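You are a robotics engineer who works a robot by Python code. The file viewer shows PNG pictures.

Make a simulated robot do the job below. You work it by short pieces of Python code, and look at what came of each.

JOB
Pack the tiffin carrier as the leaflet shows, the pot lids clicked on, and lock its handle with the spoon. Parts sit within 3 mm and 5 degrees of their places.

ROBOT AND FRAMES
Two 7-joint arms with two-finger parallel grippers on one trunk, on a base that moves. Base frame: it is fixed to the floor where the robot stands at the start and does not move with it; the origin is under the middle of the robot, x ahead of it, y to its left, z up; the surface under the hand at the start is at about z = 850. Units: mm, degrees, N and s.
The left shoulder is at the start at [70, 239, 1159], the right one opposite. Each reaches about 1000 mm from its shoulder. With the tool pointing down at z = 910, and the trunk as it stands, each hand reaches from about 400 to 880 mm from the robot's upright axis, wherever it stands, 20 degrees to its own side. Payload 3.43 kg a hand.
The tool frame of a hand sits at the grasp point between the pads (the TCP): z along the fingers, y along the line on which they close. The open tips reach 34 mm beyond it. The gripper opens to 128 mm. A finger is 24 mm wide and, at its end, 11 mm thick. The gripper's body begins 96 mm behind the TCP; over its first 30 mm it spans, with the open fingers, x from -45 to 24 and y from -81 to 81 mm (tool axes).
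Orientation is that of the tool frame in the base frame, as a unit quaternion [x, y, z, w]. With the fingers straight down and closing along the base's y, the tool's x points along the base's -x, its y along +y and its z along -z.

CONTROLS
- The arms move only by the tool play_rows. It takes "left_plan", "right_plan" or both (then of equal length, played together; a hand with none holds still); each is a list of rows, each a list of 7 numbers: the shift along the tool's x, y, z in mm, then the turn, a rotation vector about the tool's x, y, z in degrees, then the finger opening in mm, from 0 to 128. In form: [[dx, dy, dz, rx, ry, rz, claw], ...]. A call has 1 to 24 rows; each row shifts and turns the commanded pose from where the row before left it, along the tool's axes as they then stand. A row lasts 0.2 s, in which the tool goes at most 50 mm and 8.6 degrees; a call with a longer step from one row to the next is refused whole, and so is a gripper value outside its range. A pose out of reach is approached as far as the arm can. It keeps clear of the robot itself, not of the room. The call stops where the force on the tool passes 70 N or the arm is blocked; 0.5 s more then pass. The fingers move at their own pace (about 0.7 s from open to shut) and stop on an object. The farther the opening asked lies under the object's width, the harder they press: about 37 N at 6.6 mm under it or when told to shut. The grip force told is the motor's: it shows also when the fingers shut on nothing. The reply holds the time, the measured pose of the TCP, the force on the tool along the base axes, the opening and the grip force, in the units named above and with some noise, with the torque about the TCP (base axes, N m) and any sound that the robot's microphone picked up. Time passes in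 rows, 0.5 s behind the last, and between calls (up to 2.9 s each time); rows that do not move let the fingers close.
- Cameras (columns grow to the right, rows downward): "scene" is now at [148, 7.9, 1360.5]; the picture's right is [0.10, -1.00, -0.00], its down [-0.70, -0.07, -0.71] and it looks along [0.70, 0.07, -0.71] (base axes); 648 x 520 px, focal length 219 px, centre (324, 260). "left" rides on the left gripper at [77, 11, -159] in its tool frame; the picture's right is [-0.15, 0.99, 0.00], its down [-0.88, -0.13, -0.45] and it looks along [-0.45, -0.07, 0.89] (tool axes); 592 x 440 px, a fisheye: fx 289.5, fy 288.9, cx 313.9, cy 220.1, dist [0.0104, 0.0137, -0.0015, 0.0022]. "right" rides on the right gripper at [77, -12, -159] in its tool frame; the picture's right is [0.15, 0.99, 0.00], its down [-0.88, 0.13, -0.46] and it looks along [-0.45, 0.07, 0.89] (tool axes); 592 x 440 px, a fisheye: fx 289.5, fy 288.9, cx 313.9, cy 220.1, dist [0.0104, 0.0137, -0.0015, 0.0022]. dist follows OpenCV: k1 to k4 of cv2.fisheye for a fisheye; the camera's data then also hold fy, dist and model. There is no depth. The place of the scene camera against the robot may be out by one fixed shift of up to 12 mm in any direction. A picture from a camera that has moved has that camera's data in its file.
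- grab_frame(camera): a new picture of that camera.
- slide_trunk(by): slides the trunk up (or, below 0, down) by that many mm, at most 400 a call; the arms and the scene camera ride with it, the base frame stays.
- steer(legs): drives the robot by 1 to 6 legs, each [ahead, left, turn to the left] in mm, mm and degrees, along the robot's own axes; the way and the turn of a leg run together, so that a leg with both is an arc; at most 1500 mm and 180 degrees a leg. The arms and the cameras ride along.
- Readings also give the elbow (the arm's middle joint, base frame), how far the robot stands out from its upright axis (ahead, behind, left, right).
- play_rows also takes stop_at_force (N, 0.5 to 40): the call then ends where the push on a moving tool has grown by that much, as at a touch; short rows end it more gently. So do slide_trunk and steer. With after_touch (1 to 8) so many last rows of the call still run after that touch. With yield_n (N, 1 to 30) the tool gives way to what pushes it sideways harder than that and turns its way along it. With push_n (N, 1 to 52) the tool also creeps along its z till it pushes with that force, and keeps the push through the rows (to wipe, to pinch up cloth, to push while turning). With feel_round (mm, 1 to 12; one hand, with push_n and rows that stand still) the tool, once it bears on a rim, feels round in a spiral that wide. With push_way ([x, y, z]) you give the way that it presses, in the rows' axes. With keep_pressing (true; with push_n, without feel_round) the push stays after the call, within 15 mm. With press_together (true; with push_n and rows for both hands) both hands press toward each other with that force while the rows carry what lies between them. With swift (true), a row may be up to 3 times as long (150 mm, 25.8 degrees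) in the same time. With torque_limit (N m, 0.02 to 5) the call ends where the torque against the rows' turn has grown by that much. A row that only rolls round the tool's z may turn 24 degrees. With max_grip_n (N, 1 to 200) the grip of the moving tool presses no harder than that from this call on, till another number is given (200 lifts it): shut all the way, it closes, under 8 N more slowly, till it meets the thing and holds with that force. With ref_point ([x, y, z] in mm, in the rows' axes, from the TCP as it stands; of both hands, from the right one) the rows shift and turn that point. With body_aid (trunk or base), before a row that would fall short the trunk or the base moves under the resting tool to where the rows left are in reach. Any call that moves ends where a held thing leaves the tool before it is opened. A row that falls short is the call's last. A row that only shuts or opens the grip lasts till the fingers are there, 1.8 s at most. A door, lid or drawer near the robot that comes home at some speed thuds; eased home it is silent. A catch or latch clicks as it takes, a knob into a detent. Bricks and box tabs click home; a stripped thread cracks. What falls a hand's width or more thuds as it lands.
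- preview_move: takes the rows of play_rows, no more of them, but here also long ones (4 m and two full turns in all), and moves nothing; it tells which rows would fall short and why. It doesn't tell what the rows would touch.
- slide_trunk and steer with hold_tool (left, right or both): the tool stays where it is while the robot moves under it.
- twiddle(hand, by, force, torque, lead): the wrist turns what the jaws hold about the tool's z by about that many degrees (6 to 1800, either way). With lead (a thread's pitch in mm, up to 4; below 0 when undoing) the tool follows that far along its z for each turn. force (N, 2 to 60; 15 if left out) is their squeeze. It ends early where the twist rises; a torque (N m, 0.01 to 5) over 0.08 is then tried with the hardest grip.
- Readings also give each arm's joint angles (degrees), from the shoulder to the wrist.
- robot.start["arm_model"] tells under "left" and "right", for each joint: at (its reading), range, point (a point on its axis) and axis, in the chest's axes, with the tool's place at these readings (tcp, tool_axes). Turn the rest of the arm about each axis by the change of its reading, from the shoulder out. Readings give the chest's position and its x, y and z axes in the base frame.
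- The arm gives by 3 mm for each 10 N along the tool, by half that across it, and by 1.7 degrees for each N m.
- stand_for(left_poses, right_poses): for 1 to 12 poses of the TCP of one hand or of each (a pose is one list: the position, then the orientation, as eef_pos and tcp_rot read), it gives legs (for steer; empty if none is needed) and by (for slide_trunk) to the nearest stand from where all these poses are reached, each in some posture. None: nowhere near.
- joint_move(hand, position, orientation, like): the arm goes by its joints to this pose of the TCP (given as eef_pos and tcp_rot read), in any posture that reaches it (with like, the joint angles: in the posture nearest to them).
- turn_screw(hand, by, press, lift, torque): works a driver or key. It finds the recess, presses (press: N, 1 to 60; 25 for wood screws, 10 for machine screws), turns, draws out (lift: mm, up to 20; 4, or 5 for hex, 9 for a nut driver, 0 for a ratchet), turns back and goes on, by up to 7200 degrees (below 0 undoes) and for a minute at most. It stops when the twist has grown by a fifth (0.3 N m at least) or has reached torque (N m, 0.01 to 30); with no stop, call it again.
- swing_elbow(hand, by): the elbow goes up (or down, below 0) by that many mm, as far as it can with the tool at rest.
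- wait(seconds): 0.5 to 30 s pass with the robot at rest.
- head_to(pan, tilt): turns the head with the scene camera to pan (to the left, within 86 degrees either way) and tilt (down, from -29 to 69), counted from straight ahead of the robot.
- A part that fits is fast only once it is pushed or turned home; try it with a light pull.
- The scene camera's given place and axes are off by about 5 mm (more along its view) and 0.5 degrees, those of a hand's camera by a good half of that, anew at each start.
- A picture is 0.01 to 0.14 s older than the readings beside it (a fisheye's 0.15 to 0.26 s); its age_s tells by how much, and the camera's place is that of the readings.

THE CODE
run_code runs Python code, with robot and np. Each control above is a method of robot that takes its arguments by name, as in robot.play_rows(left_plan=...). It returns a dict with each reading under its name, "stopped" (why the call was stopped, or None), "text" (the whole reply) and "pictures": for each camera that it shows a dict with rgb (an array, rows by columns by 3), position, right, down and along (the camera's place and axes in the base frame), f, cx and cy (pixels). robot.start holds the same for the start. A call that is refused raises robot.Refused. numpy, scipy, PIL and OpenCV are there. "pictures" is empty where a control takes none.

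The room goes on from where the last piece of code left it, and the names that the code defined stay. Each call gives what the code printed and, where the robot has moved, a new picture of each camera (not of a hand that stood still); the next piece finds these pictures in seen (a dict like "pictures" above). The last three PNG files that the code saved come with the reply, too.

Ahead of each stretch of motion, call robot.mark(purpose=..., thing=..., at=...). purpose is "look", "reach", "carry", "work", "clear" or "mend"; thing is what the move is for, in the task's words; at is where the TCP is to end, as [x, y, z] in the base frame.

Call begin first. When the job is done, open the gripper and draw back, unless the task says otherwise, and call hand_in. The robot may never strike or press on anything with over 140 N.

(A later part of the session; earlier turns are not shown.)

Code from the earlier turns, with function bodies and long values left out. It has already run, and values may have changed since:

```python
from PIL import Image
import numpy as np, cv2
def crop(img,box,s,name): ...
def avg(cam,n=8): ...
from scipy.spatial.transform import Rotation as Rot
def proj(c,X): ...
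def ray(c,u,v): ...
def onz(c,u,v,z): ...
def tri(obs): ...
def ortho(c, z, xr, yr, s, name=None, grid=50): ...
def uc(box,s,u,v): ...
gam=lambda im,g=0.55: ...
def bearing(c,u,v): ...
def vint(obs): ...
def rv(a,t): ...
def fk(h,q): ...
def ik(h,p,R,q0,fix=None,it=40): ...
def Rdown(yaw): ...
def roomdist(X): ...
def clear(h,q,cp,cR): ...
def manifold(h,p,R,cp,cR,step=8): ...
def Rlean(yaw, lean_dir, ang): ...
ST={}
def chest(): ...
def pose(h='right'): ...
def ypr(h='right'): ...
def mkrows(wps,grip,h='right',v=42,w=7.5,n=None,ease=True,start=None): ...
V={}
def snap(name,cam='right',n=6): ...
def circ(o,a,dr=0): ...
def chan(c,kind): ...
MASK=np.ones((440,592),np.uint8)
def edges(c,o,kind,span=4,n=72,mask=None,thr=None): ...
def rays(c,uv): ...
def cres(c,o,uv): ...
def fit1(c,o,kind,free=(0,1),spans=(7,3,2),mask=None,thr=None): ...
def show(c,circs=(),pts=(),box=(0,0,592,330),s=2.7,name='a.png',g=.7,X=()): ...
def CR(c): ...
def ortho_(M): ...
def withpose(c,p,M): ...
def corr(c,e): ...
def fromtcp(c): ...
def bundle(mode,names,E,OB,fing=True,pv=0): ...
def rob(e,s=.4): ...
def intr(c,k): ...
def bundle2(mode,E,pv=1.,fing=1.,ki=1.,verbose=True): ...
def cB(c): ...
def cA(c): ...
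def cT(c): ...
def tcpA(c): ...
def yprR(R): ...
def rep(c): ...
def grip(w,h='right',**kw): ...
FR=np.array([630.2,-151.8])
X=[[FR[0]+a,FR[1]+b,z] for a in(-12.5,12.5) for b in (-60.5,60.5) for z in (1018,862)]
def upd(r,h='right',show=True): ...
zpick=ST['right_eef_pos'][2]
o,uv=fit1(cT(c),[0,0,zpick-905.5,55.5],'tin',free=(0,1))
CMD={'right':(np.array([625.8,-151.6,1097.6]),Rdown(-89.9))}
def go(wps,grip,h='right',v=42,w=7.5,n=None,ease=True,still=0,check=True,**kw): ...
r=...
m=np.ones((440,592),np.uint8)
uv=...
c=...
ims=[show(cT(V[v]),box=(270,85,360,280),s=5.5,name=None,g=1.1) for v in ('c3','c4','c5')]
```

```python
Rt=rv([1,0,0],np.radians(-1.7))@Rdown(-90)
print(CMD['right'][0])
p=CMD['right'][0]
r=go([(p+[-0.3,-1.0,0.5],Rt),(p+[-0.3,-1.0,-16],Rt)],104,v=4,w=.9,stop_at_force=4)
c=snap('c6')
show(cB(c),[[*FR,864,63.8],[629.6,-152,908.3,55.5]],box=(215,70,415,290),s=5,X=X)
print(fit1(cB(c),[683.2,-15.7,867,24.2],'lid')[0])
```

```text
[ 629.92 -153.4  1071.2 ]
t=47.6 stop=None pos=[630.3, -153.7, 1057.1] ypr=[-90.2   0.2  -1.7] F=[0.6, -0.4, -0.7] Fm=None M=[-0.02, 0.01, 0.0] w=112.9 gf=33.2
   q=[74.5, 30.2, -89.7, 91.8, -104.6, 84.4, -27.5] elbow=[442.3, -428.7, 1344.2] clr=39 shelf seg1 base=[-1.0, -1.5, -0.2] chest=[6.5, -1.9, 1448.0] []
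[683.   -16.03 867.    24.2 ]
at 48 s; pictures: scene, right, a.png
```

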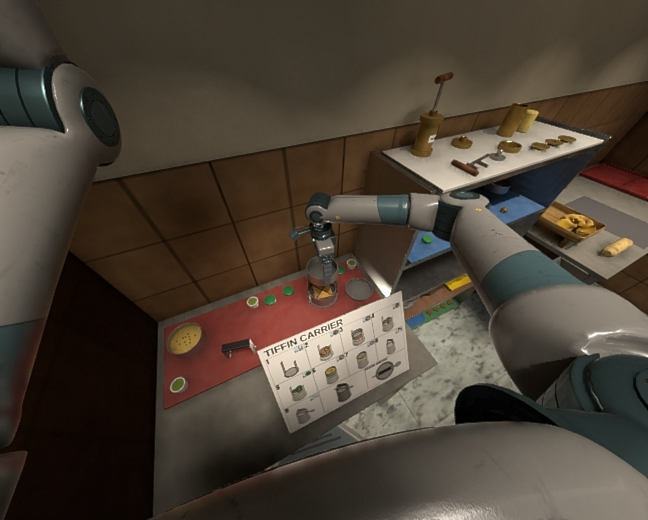

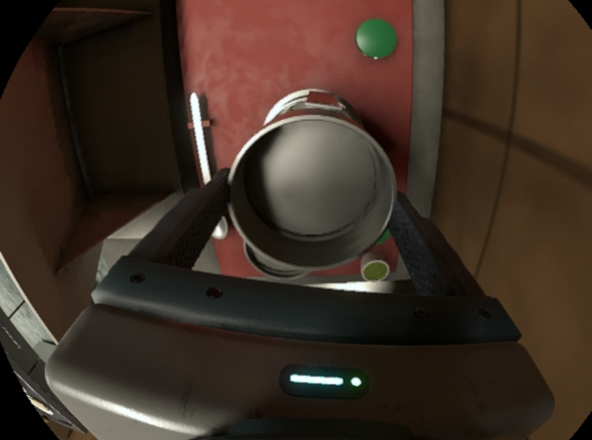

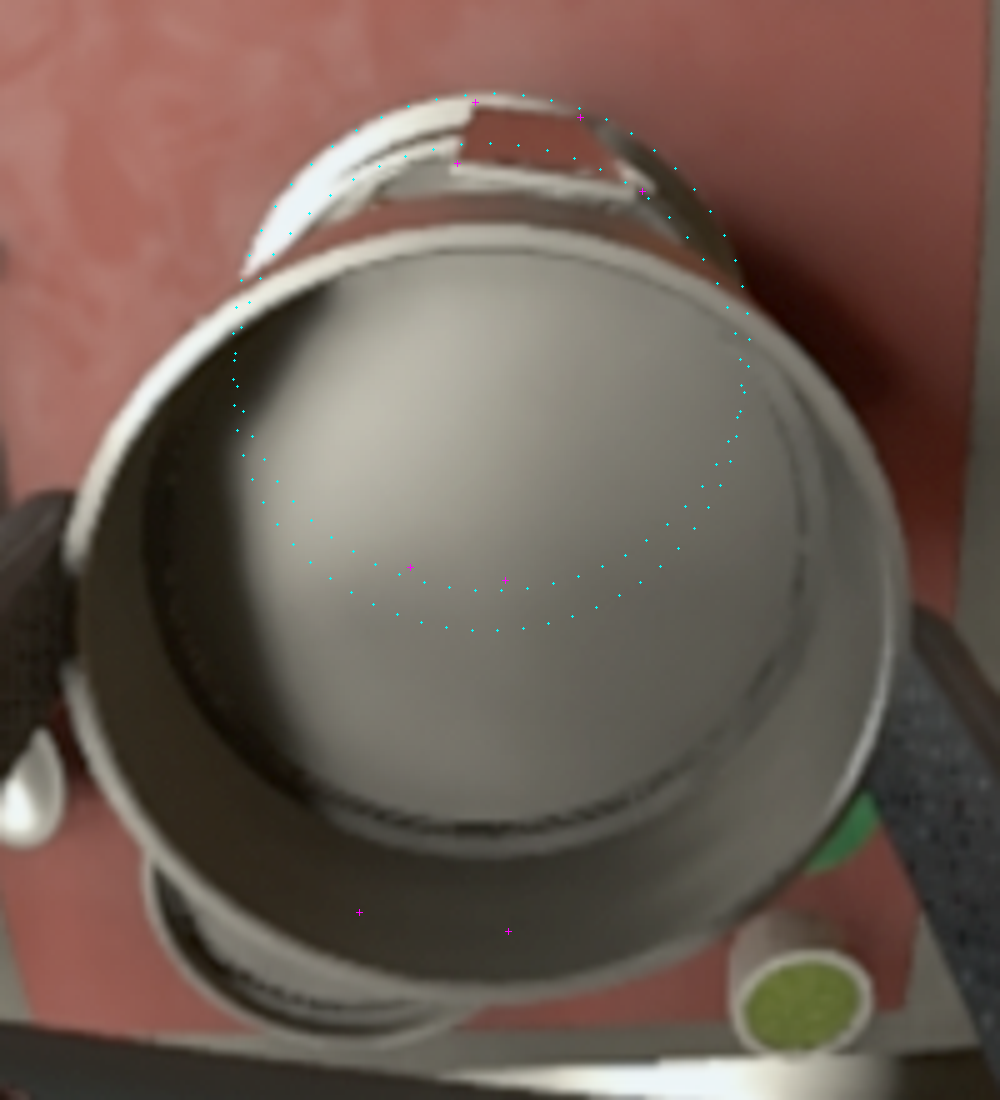

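```python
p=CMD['right'][0]
r=go([((p[0]-.3,p[1],982),Rt)],104,v=20,still=1)
c=snap('c7');l=fit1(cB(c),[683.2,-15.7,867,24.2],'lid')[0];print(l,fit1(cB(c),[*FR,864,63.8],'edge',mask=m)[0])
bot=c['p']+c['R']@[3.3,0,60];err=np.array([629.6,-152])+(l[:2]-[683.2,-15.7])-bot[:2];print('bottom',bot,'err',err)
p=CMD['right'][0]+np.r_[np.clip(err,-2,2)*.8,0]
r=go([((p[0],p[1],977),Rt),((p[0],p[1],958),Rt)],104,v=2.5,stop_at_force=6)
c=snap('c8')
show(cB(c),[[*FR,864,63.8],[629.6,-152,908.3,55.5]],box=(200,70,430,300),s=5,X=X)
```

```text
t=49.5 stop=None pos=[628.8, -153.9, 983.7] ypr=[-90.2  -0.1  -1.7] F=[-0.2, -0.3, -1.5] Fm=None M=[-0.01, 0.04, -0.04] w=112.9 gf=33.5
   q=[69.0, 28.5, -91.8, 86.7, -109.3, 78.7, -29.1] elbow=[436.6, -413.4, 1305.3] clr=49 shelf seg1 base=[-1.0, -1.5, -0.2] chest=[6.5, -1.7, 1448.0] []
[682.9  -15.35 867.    24.2 ] [ 630.15 -151.6   864.     63.8 ]
bottom [ 628.89 -152.38  923.63] err [0.41 0.73]
t=52.2 stop=stopped in row 10 (right hand): the force on the tool changed by as much as was asked; the pos=[629.6, -153.8, 964.8] ypr=[-90.   -0.3  -1.3] F=[-0.3, 0.4, 1.4] Fm=None M=[0.02, -0.06, 0.03] w=112.9 gf=33.7
   q=[67.4, 27.9, -92.2, 84.7, -110.4, 76.7, -30.0] elbow=[434.9, -412.1, 1296.3] clr=53 shelf seg1 base=[-1.0, -1.5, -0.2] chest=[6.2, -1.6, 1447.9] []
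at 52 s; pictures: scene, right, a.png
```

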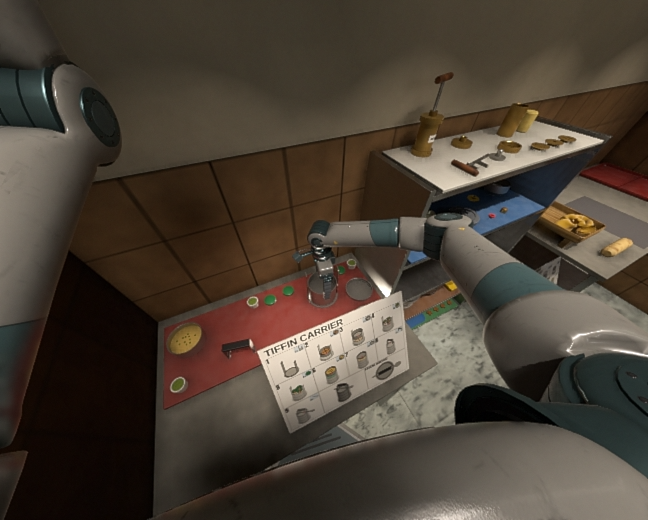

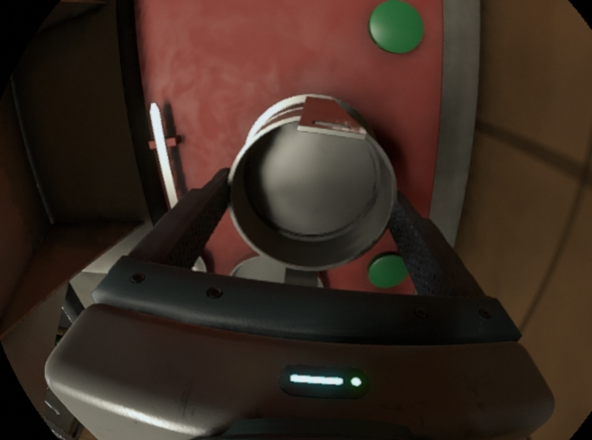

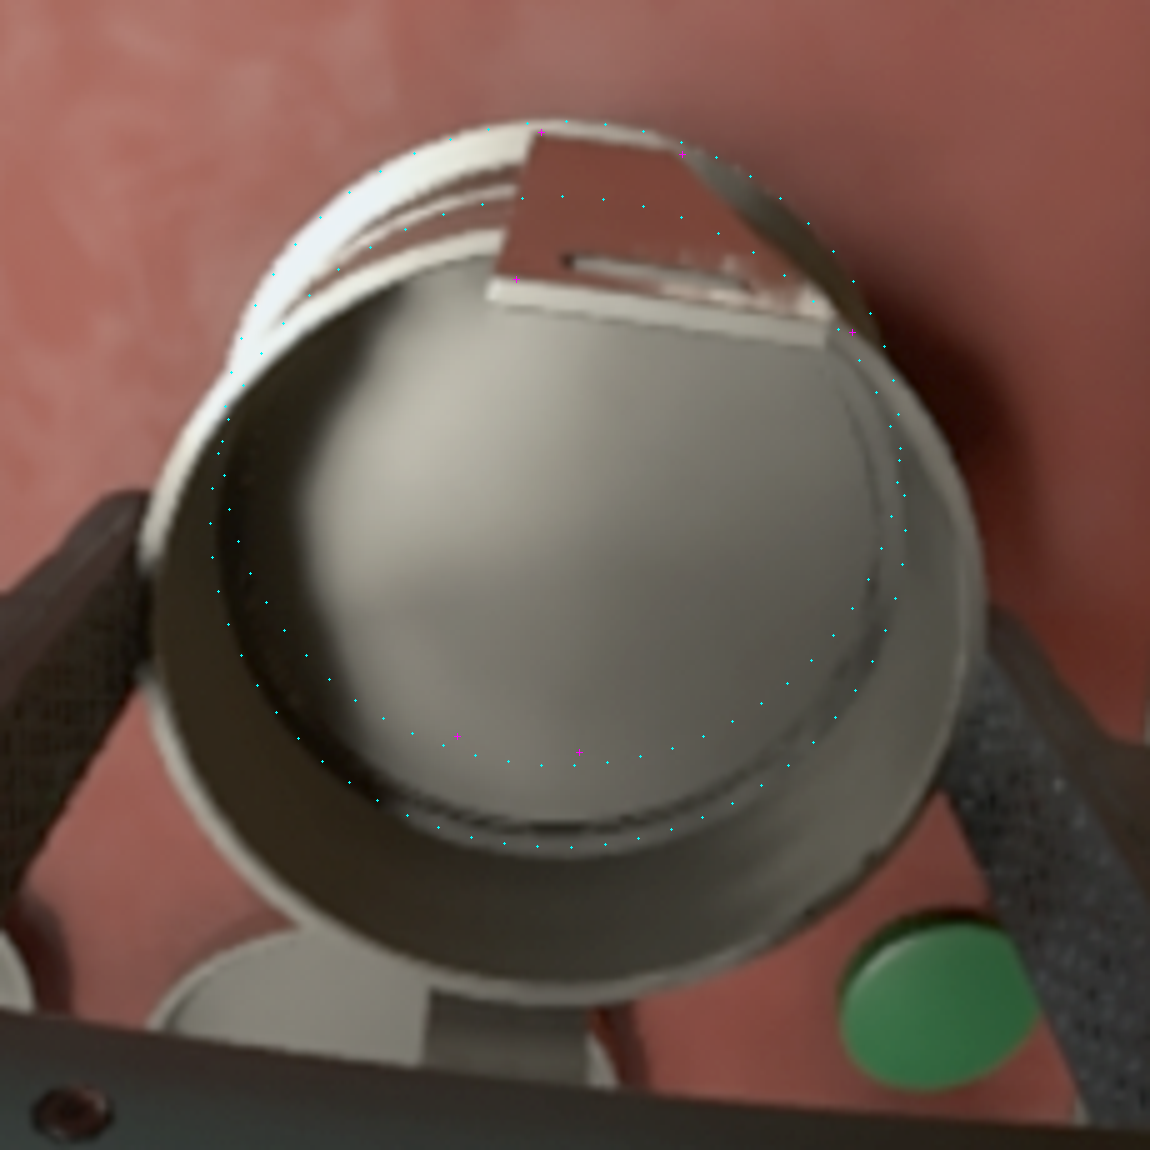

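```python
robot.mark(purpose="clear",thing="empty tin",at=[630,-152,1010])
r=grip(128)
robot.mark(purpose="reach",thing="chutney pot",at=[657,126,906])
r=go([((630,-151,1010),-90),((630,-105,1045),-88)],128,v=32,still=1)
c=snap('d1')
o,uv=fit1(cB(c),[630,-152,950,55.5],'tin',free=(0,1,2),mask=MASK);print('tin',o,len(uv))
q,uv2=fit1(cB(c),[*FR,864,63.8],'edge',mask=MASK);print(q,len(uv2),fit1(cB(c),[683.2,-15.7,867,24.2],'lid')[0])
show(cB(c),[o,q],X=X,box=(215,110,415,300),s=5)
def onplane(c,u,v,n,d):
    r_=ray(c,u,v);n=np.array(n,float);return c['position']+r_*(d-c['position']@n)/(r_@n)
for u,v in [(605,455),(583,451),(565,462),(535,487),(515,503),(492,506),(470,521),(400,595),(330,665)]:
    print(onplane(cT(c),(u+.5)/2.7-.5,(v+.5)/2.7-.5,[1,0,0],12),end=' ')
print('rail',onplane(cT(c),92,297,[1,0,0],20),onplane(cT(c),520,338,[1,0,0],20),onplane(cT(c),47,365,[1,0,0],24),onplane(cT(c),554,400,[1,0,0],24))
show(V['c2'],box=(80,150,250,300),s=7,name='b.png',g=.5)
```

```text
t=52.8 stop=None pos=[629.1, -153.8, 964.4] ypr=[-90.2  -0.2  -1.8] F=[-0.2, -0.8, 0.4] Fm=[-0.4, 0.38, -0.15] M=[-0.03, 0.01, -0.01] w=127.9 gf=0.0
   q=[67.5, 27.7, -92.3, 84.7, -110.4, 77.1, -29.8] elbow=[434.1, -411.9, 1294.2] clr=53 shelf seg1 base=[-1.0, -1.5, -0.2] chest=[6.5, -1.7, 1448.0] []
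t=54.4 stop=None pos=[631.0, -102.9, 1044.9] ypr=[-88.1  -0.1  -0.1] F=[-0.2, 0.5, -0.5] Fm=None M=[-0.02, 0.0, 0.03] w=127.9 gf=0.1
   q=[73.1, 24.9, -89.4, 88.8, -105.7, 83.2, -27.1] elbow=[454.4, -391.5, 1329.3] clr=56 shelf seg1 base=[-1.0, -1.5, -0.2] chest=[6.3, -2.0, 1448.0] []
tin [ 629.8  -151.05  950.99   55.5 ] 65
[ 629.26 -150.94  864.     63.8 ] 34 [682.12 -14.54 867.    24.2 ]
[ 12.   -63.77  30.97] [ 12.   -70.29  32.29] [ 12.   -71.91  22.16] [ 12.   -72.82   2.92] [ 12.   -73.57  -7.77] [ 12.   -77.85 -10.86] [ 12.   -79.06 -19.89] [ 12.   -77.71 -53.11] [ 12.   -78.03 -75.99] rail [  20.    -64.84 -112.44] [  20.     66.   -112.41] [  24.    -59.64 -138.54] [  24.     59.36 -138.54]
at 54 s; pictures: scene, right, a.png, b.png
```

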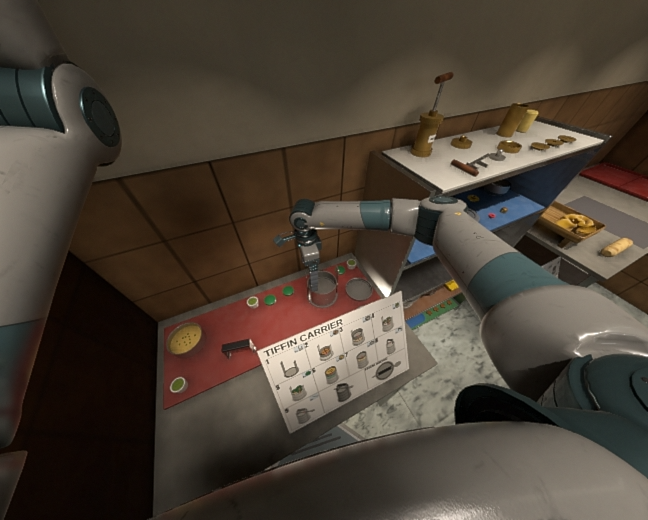

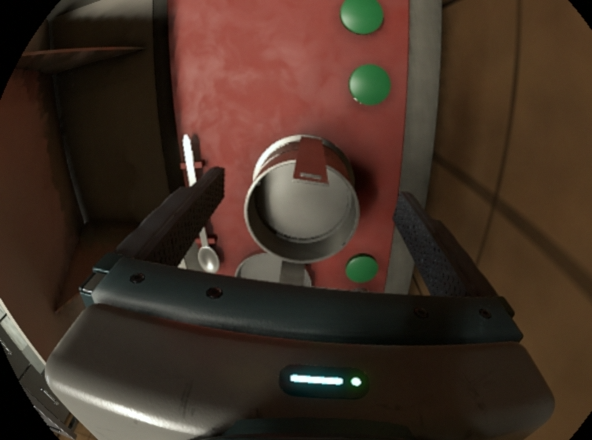

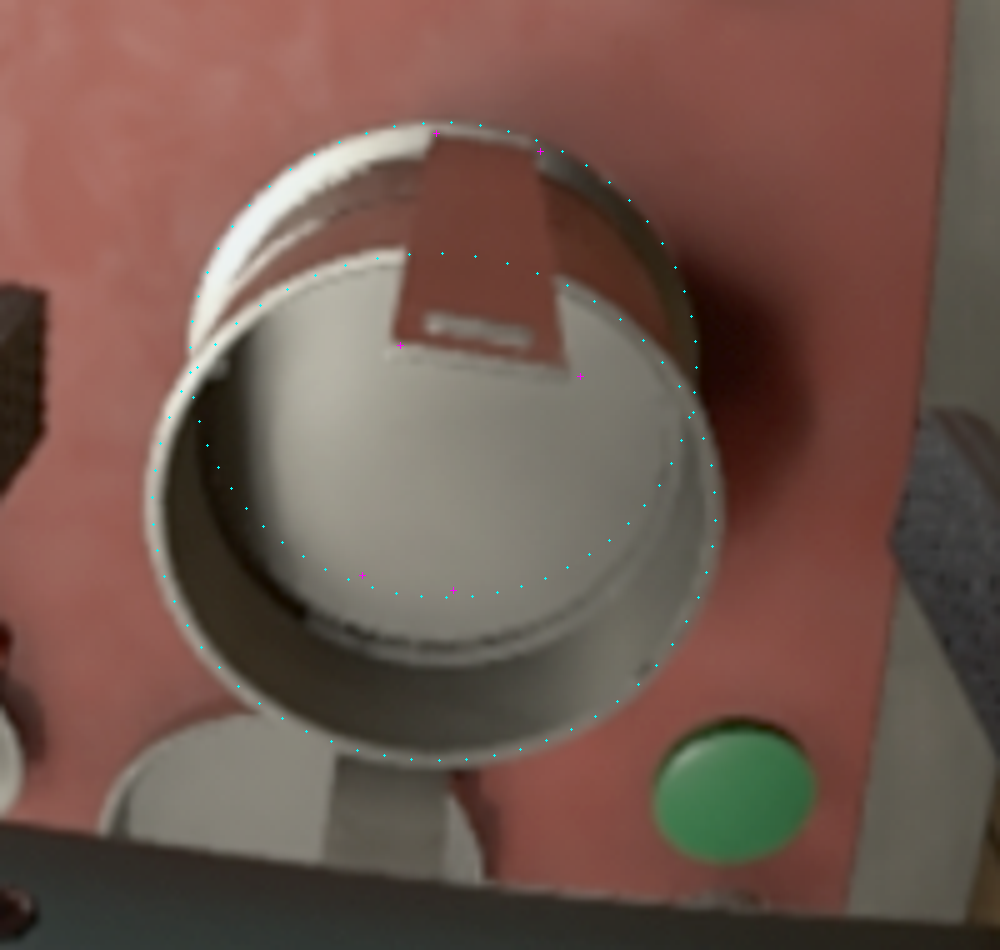

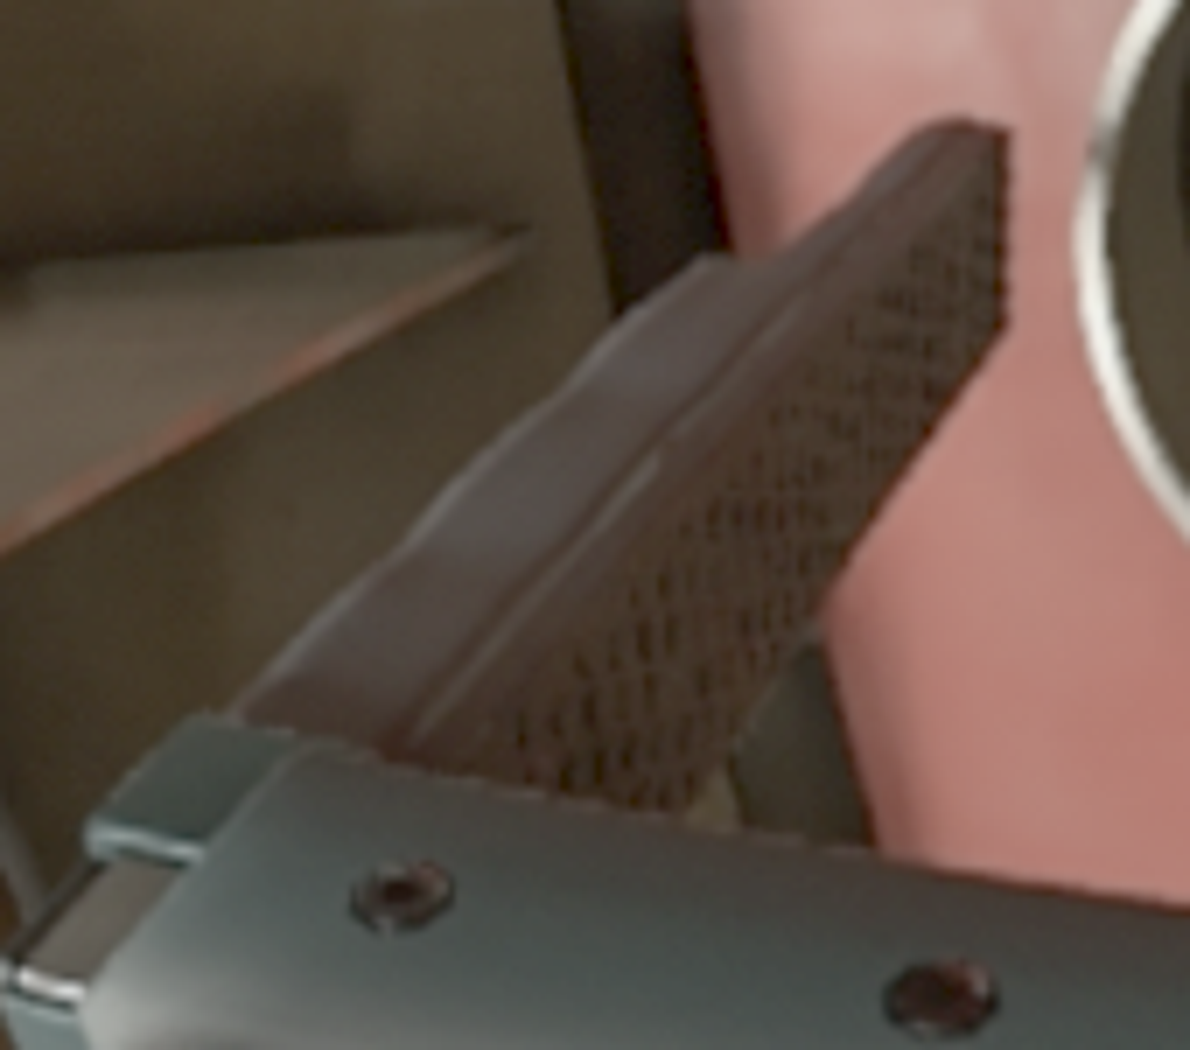

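```python
def tx(yaw): return Rdown(yaw)[:,0]
P2=np.array([657,130,0.])
r=go([((634,-50,1050),-85),(P2-4*tx(-68)+[0,-12,985],-70),(P2-4*tx(-68)+[0,0,935],-68)],62,v=36,still=1)
c=snap('d2')
def potfit(c,o,free=(0,1),mask=None,spans=(6,3,2)):
    return fit1(c,o,'pot',free=free,mask=mask,spans=spans)
o,uv=potfit(cB(c),[657,130,886,19.4],free=(0,1,3));print(o,len(uv))
l,uv2=fit1(cB(c),[658.4,63.5,866,24.2],'lid',free=(0,1,3));print(l)
show(cB(c),[o,l],box=(215,100,415,300),s=5.5)
for v in ('a1','a2','a4','c2'):
    print(v,potfit(cB(V[v]),[657,130,886,19.4],free=(0,1,3))[0],potfit(cB(V[v]),[657,130,889,19.4],free=(0,1,3))[0])
```

```text
t=57.3 stop=None pos=[658.1, 124.9, 933.6] ypr=[-68.    0.2  -0.3] F=[0.3, 0.1, 0.8] Fm=None M=[0.01, -0.04, 0.03] w=62.2 gf=0.0
   q=[66.2, -11.8, -94.0, 40.5, -106.7, 73.4, -56.6] elbow=[447.9, -120.5, 1280.1] clr=48 back seg2 base=[-1.0, -1.5, -0.2] chest=[6.1, -0.2, 1448.8] []
[656.77 128.93 886.    19.18] 66
[658.36  61.36 866.    24.27]
a1 [658.   127.95 886.    19.34] [656.96 126.18 889.    19.19]
a2 [656.73 129.82 886.    19.44] [655.77 129.37 889.    19.27]
a4 [656.24 131.09 886.    19.32] [655.01 132.88 889.    19.09]
c2 [656.06 130.11 886.    19.32] [654.61 129.86 889.    19.07]
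at 57 s; pictures: scene, right, left, a.png
```

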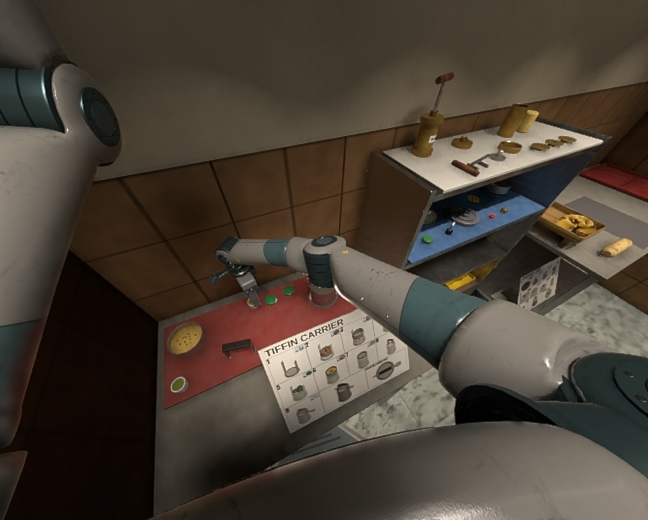

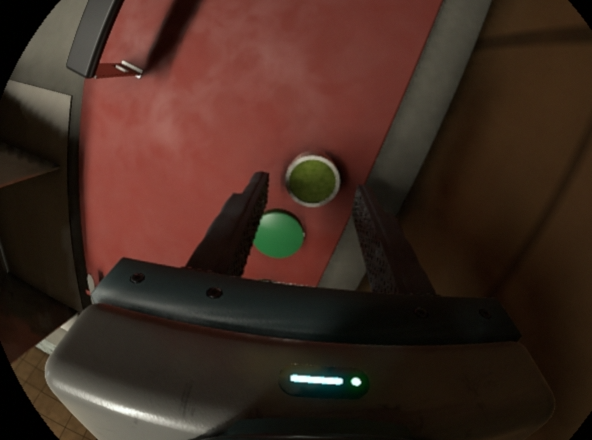

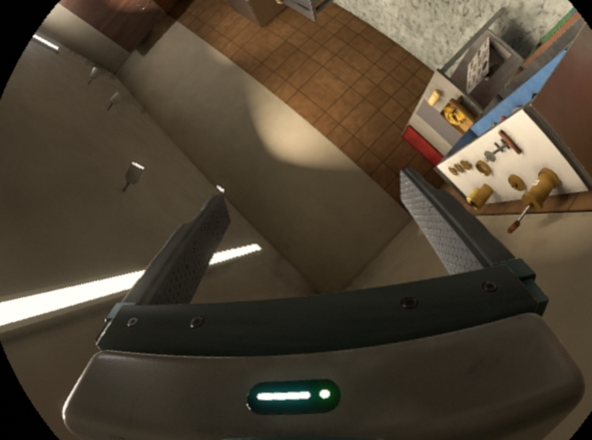

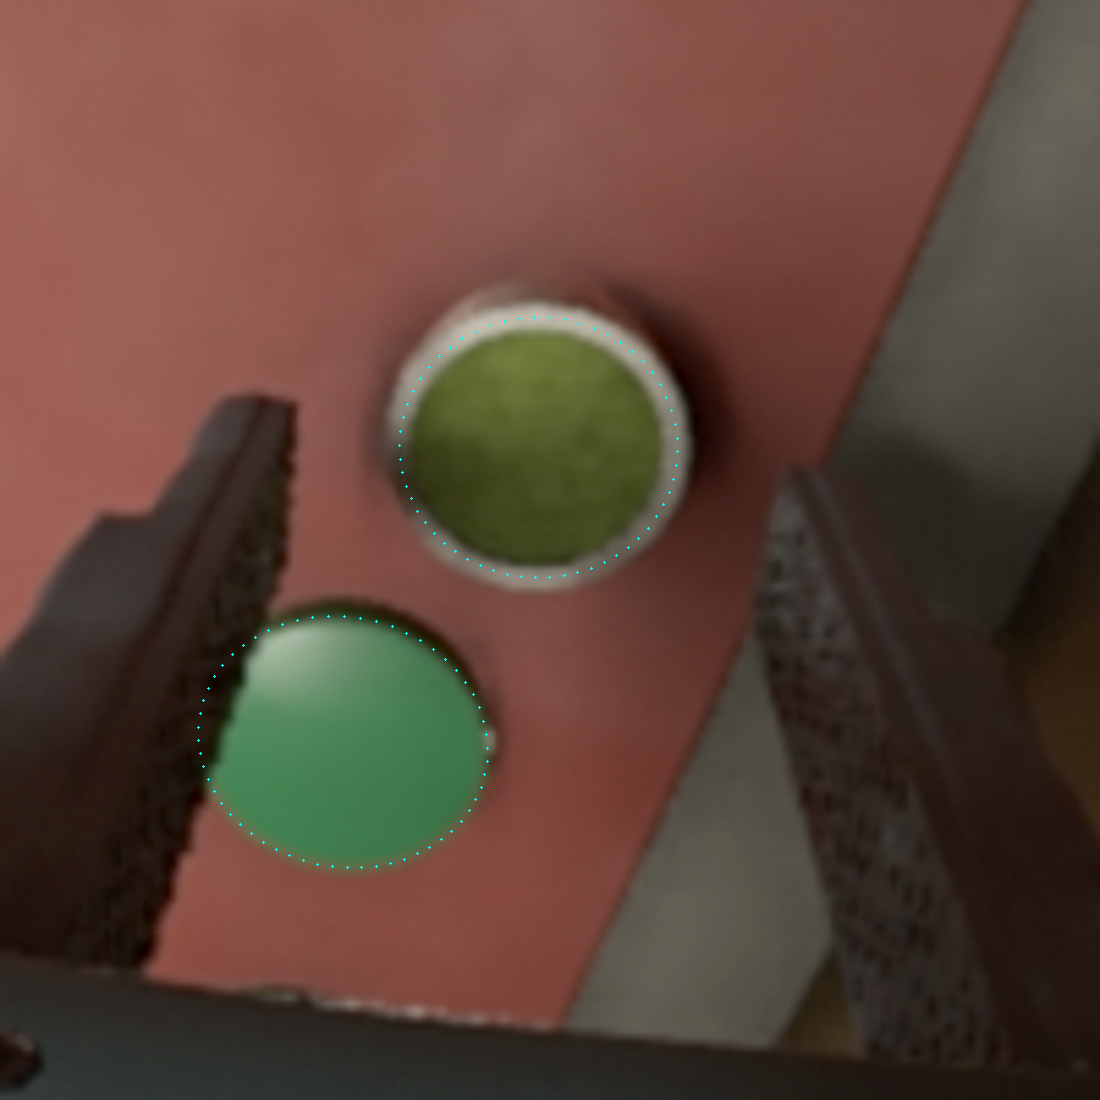

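```python
def dmove(d,grip,R=None,**kw):
    return go([(CMD['right'][0]+np.array(d,float),R)],grip,**kw)
tgt=np.r_[o[:2],904]-4*tx(-68)
r=go([((tgt+CMD['right'][0]+(tgt-pose()[0]))/2,-68)],62,v=14)
r=grip(34,max_grip_n=15)
c=snap('d3');zp=c['p'][2]
ot,uv=potfit(cT(c),[4,0,zp-886,19.3]);print('pot in tool',ot,len(uv))
f_,uv2=fit1(cT(c),[4,0,zp-884,17.5],'food',free=(0,1,3));print(f_)
show(cT(c),[ot],[uv],box=(255,140,375,260),s=8)
```

```text
t=58.2 stop=None pos=[659.0, 125.8, 903.6] ypr=[-68.    0.4  -0.3] F=[-0.4, -0.5, -0.6] Fm=None M=[0.04, 0.02, 0.0] w=62.2 gf=0.0
   q=[63.6, -15.1, -94.3, 31.8, -106.7, 70.4, -61.3] elbow=[430.7, -96.8, 1268.4] clr=47 back seg2 base=[-1.0, -1.5, -0.2] chest=[6.0, 0.0, 1448.8] []
t=60.1 stop=None pos=[658.7, 125.6, 903.1] ypr=[-67.8   0.4  -0.4] F=[0.0, -0.2, -0.3] Fm=[0.06, 0.09, -0.03] M=[-0.01, 0.02, 0.01] w=41.0 gf=14.5
   q=[63.6, -15.1, -94.3, 31.6, -106.6, 70.4, -61.5] elbow=[428.7, -98.0, 1265.7] clr=46 back seg2 base=[-1.0, -1.5, -0.2] chest=[6.1, -0.2, 1448.8] []
pot in tool [ 4.88  0.91 17.1  19.3 ] 49
[ 4.08  0.26 19.1  17.42]
at 60 s; pictures: scene, right, a.png
```

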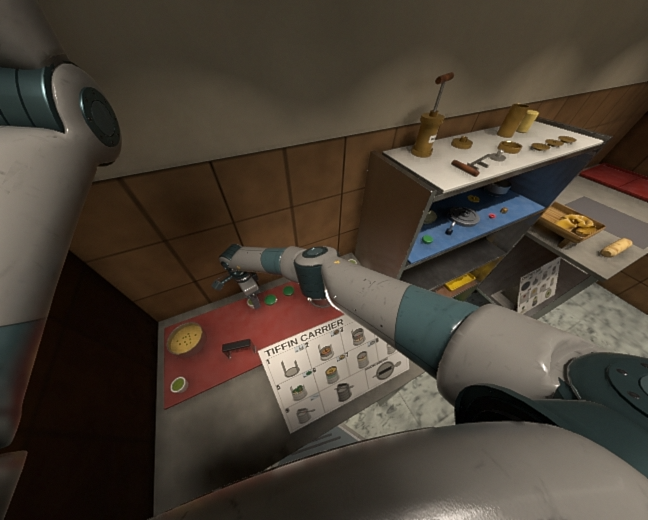

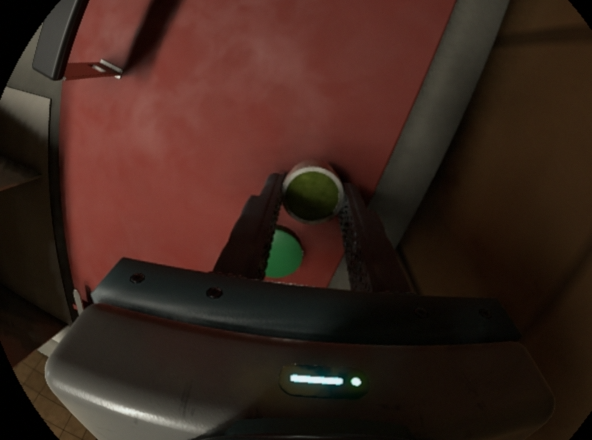

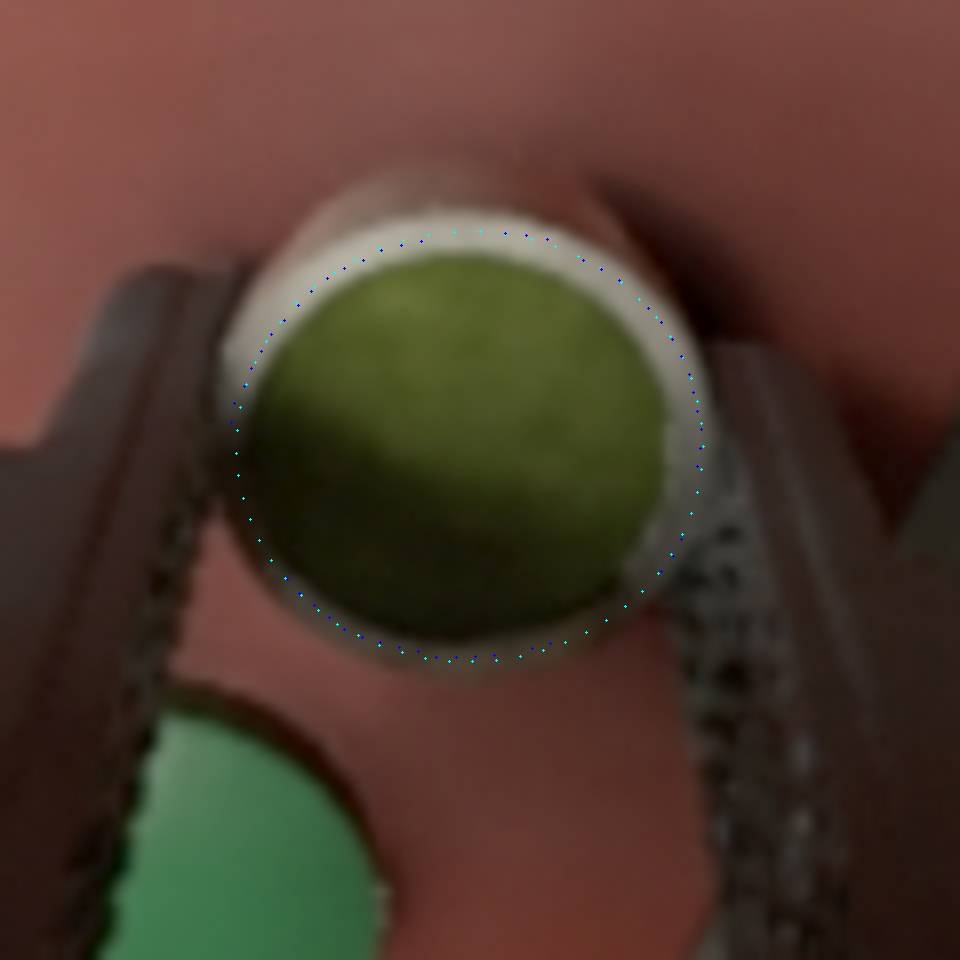

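```python
for v,oo in (('d1',[630,-151,907,50]),('c2',[556,33.5,862,50]),('a2',[557,33.5,862,50])):
    print(v,fit1(cB(V[v]),oo,'dark',free=(0,1,3),spans=(4,2),thr=1.5)[0])
TIN=np.array([630.3,-152.0]);RP=28.0
def slot(a,r=None): return TIN+(r or RP)*np.array([np.cos(np.radians(a)),np.sin(np.radians(a))])
inh=np.array([4.9,0.4,0]);yaw=-60
t=np.r_[slot(120),0]-Rdown(yaw)@inh
robot.mark(purpose="carry",thing="chutney pot",at=(t+[0,0,950]).round().tolist())
r=go([((655,112,970),-67),((628,-45,1080),-62),(t+[0,0,1078],yaw),(t+[0,0,1005],yaw)],34,v=36,still=1)
def fmask(c,extra=None):
    w=c['w']/2;mk=np.ones((440,592),np.uint8)
    cv2.fillPoly(mk,[np.int32([(0,440),(60,290),(120,254),(300,276),(495,295),(592,330),(592,440)])],0)
    for s in(-1,1):
        P=[[x,s*(w+y),z] for x in(-13,13) for y,z in((-1,35),(11,35),(-1,-90),(16,-90),(16,-8))]
        cv2.fillConvexPoly(mk,cv2.convexHull(proj(cT(c),P).astype(np.int32)),0)
    if extra is not None:
        a=np.linspace(0,6.3,40);cv2.fillConvexPoly(mk,cv2.convexHull(proj(cT(c),np.vstack([circ(e,a) for e in extra])).astype(np.int32)),0)
    return mk
def tinfit(c,z=950.5,free=(0,1)):
    o,uv=fit1(cB(c),[*TIN,z,55.5],'tin',free=free,mask=fmask(c),spans=(5,3,2));return o,uv
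c=snap('d4');o,uv=tinfit(c);print('tin',o,len(uv),tinfit(c,free=(0,1,2))[0])
show(cB(c),[o],[uv],box=(200,80,430,300),s=5)
```

```text
d1 [ 628.76 -152.73  907.     52.11]
c2 [555.74  32.16 862.    51.46]
a2 [555.46  34.33 862.    53.26]
t=64.4 stop=None pos=[619.7, -133.1, 1001.4] ypr=[-60.    0.3  -0.2] F=[0.3, 0.4, -0.7] Fm=None M=[-0.02, 0.01, 0.01] w=41.0 gf=14.7
   q=[71.5, 28.0, -93.8, 89.5, -106.7, 77.8, -56.2] elbow=[442.3, -412.9, 1324.4] clr=51 shelf seg1 base=[-1.0, -1.5, -0.2] chest=[6.2, -1.2, 1446.3] []
tin [ 631.01 -150.31  950.5    55.5 ] 34 [ 631.1  -150.7   948.52   55.5 ]
at 64 s; pictures: scene, right, a.png
```

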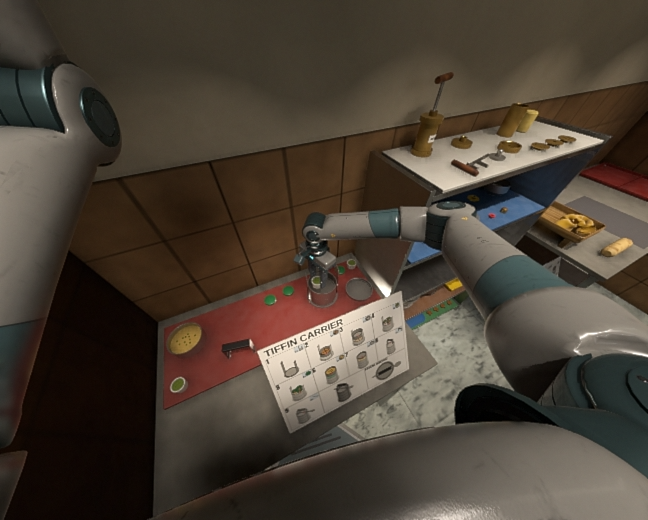

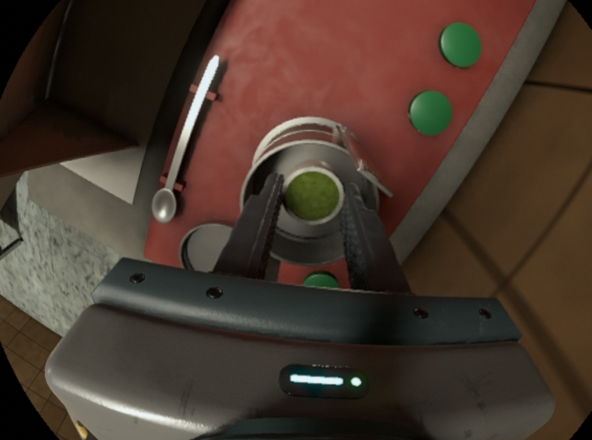

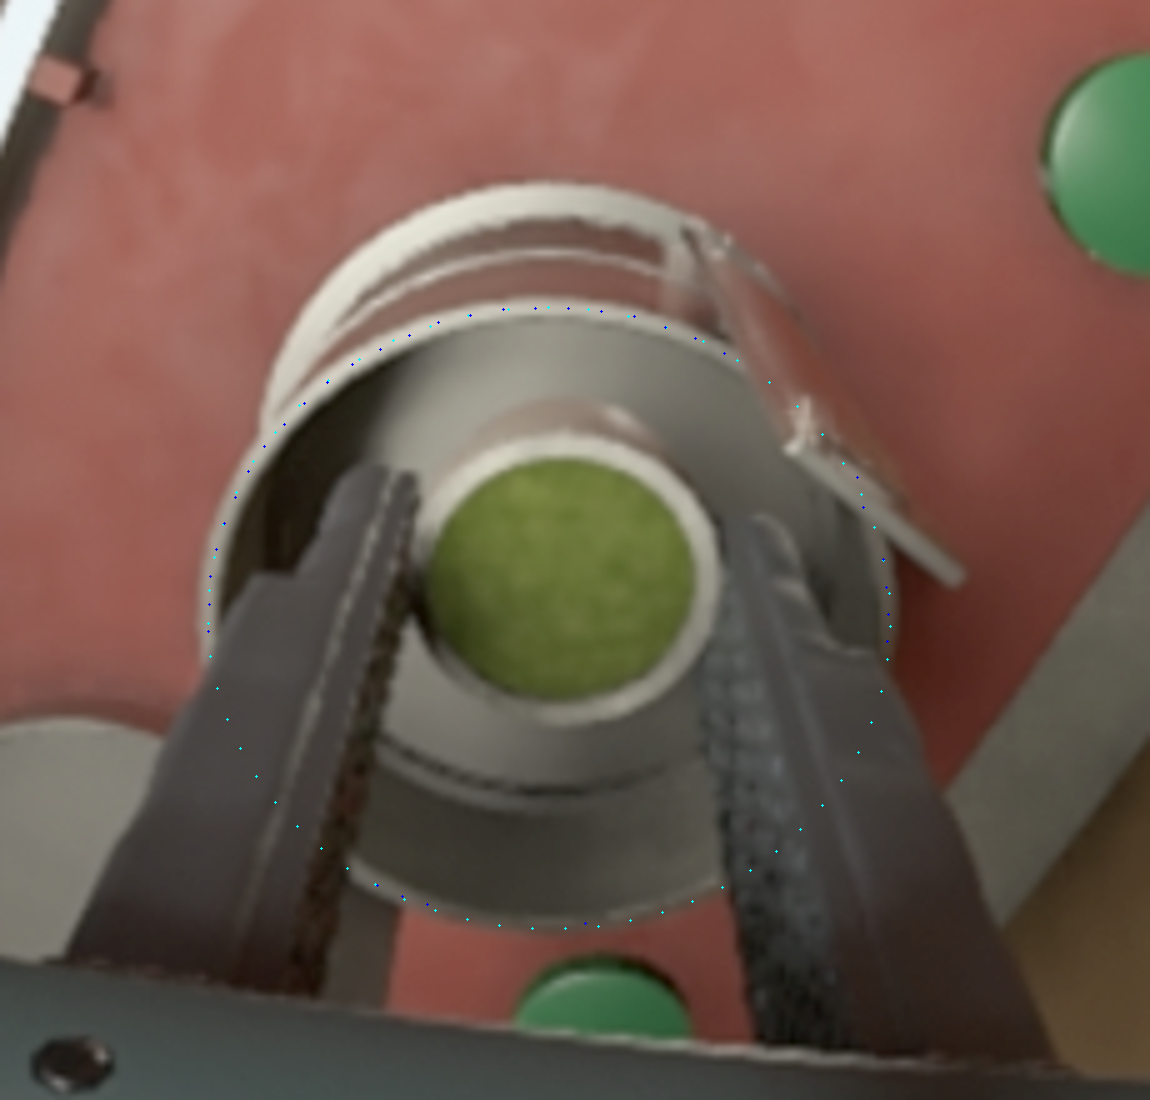

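```python
RP=28.7
def relerr(c,inh3,ang,z=950.5):
    o,uv=tinfit(c,z,free=(0,1,2));P=c['p']+c['R']@inh3
    e=o[:2]+(slot(ang)-TIN)-P[:2];print('tin',o,len(uv),'held',P,'rel',P-o[:3],'err',e);return e,o
r=dmove([-0.3,2.2,0]+np.array([0,0,959-CMD['right'][0][2]]),34,R=-60,v=13,still=1)
c=snap('d5');e,o=relerr(c,[4.9,.4,45],120)
print(potfit(cT(c),[4,0,17.1,19.3])[0])
show(cB(c),[o],box=(200,80,430,300),s=5)
```

```text
t=65.8 stop=None pos=[618.4, -131.6, 957.3] ypr=[-59.8  -0.4   0.2] F=[-0.4, -1.8, -0.1] Fm=None M=[-0.03, 0.0, -0.02] w=41.0 gf=13.8
   q=[68.0, 26.7, -95.0, 86.1, -109.6, 74.0, -57.1] elbow=[438.8, -403.0, 1293.5] clr=60 shelf seg1 base=[-1.0, -1.5, -0.2] chest=[6.2, -1.2, 1446.3] []
tin [ 631.34 -152.5   950.08   55.5 ] 24 held [ 616.57 -127.02  912.3 ] rel [-14.76  25.48 -37.77] err [ 0.41 -0.63]
[ 4.91  0.73 17.1  19.3 ]
at 66 s; pictures: scene, right, a.png
```

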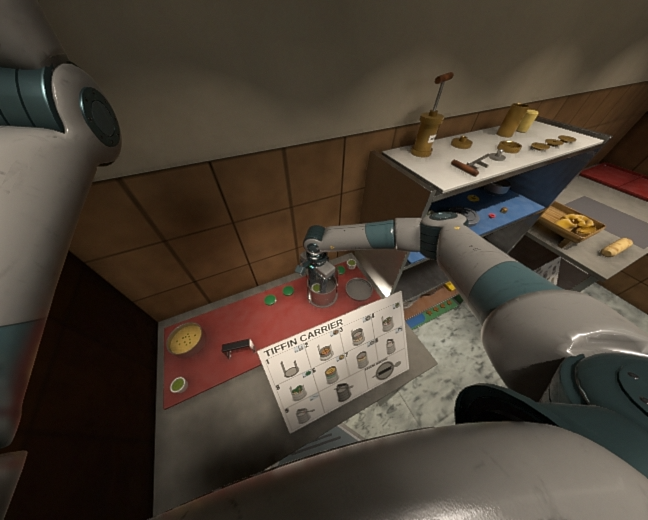

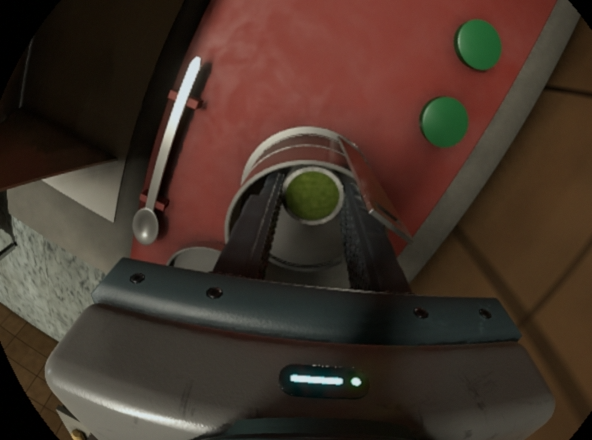

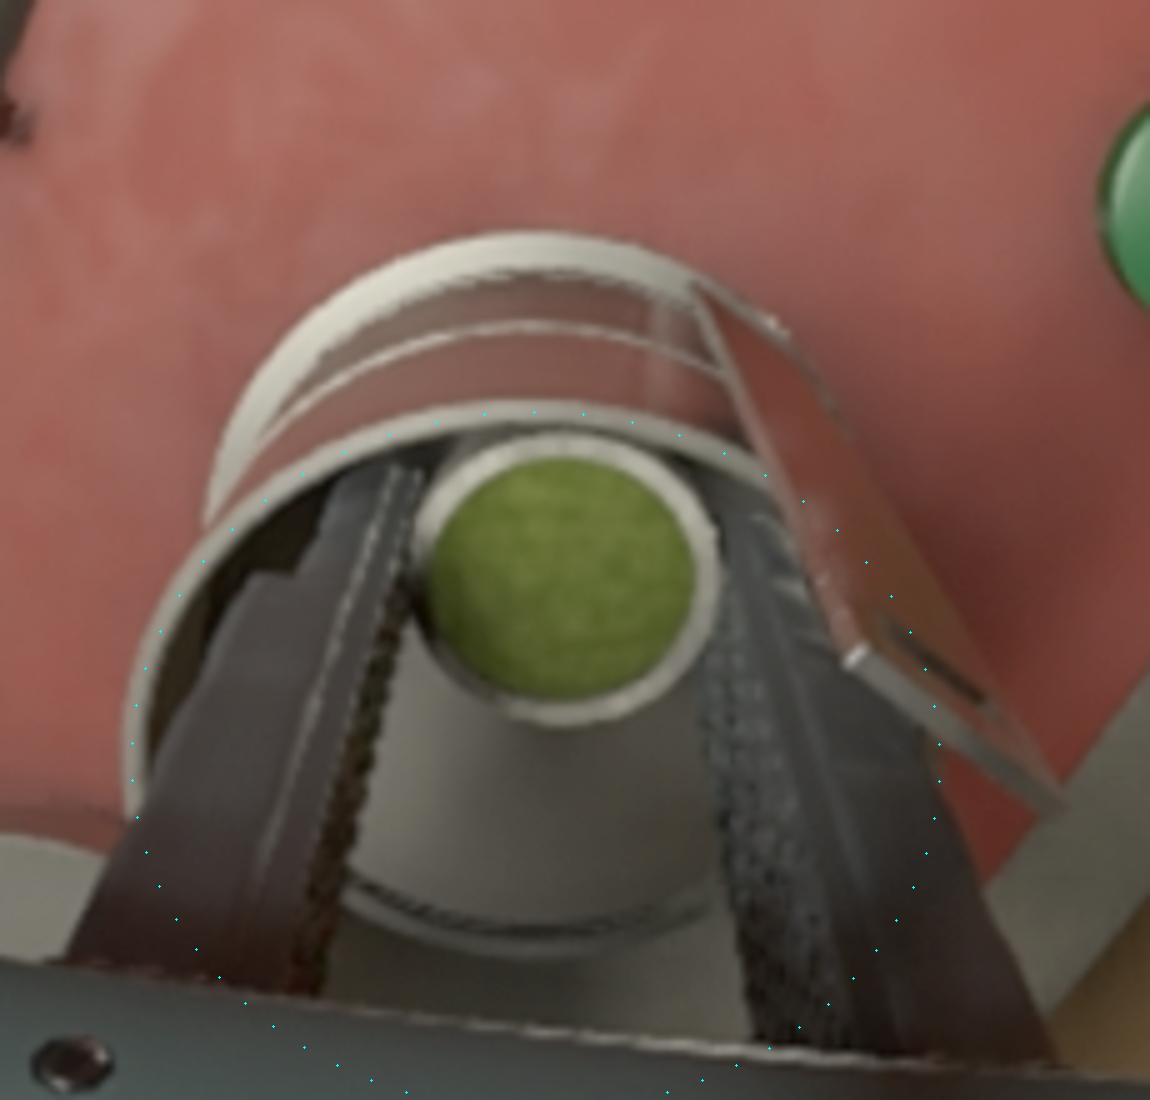

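```python
p=CMD['right'][0]
r=go([(p+[.5,-.9,-3],-60),(p+[.5,-.9,-13],-60)],34,v=2,stop_at_force=3)
c=snap('d6');e,o=relerr(c,[4.9,.4,45],120);print(tinfit(c)[0])
print(potfit(cT(c),[4,0,17.1,19.3])[0],fit1(cB(c),[683.2,-15.7,867,24.2],'lid')[0])
show(cB(c),[o],box=(200,80,430,300),s=5)
```

```text
t=67.5 stop=stopped in row 6 (right hand): the force on the tool changed by as much as was asked; the  pos=[619.9, -131.8, 951.2] ypr=[-59.9  -0.2   0.3] F=[-0.9, 0.1, 1.8] Fm=None M=[0.01, 0.02, 0.01] w=41.0 gf=13.5
   q=[67.6, 26.5, -95.0, 85.1, -109.7, 73.5, -57.7] elbow=[436.7, -400.8, 1294.1] clr=60 shelf seg1 base=[-1.0, -1.5, -0.2] chest=[6.3, -1.1, 1446.3] []
tin [ 631.77 -151.1   951.98   55.5 ] 22 held [ 617.92 -127.13  906.22] rel [-13.85  23.97 -45.76] err [-0.5   0.89]
[ 631.81 -151.59  950.5    55.5 ]
[ 4.81  0.62 17.1  19.3 ] [684.4  -14.47 867.    24.2 ]
at 68 s; pictures: scene, right, a.png
```

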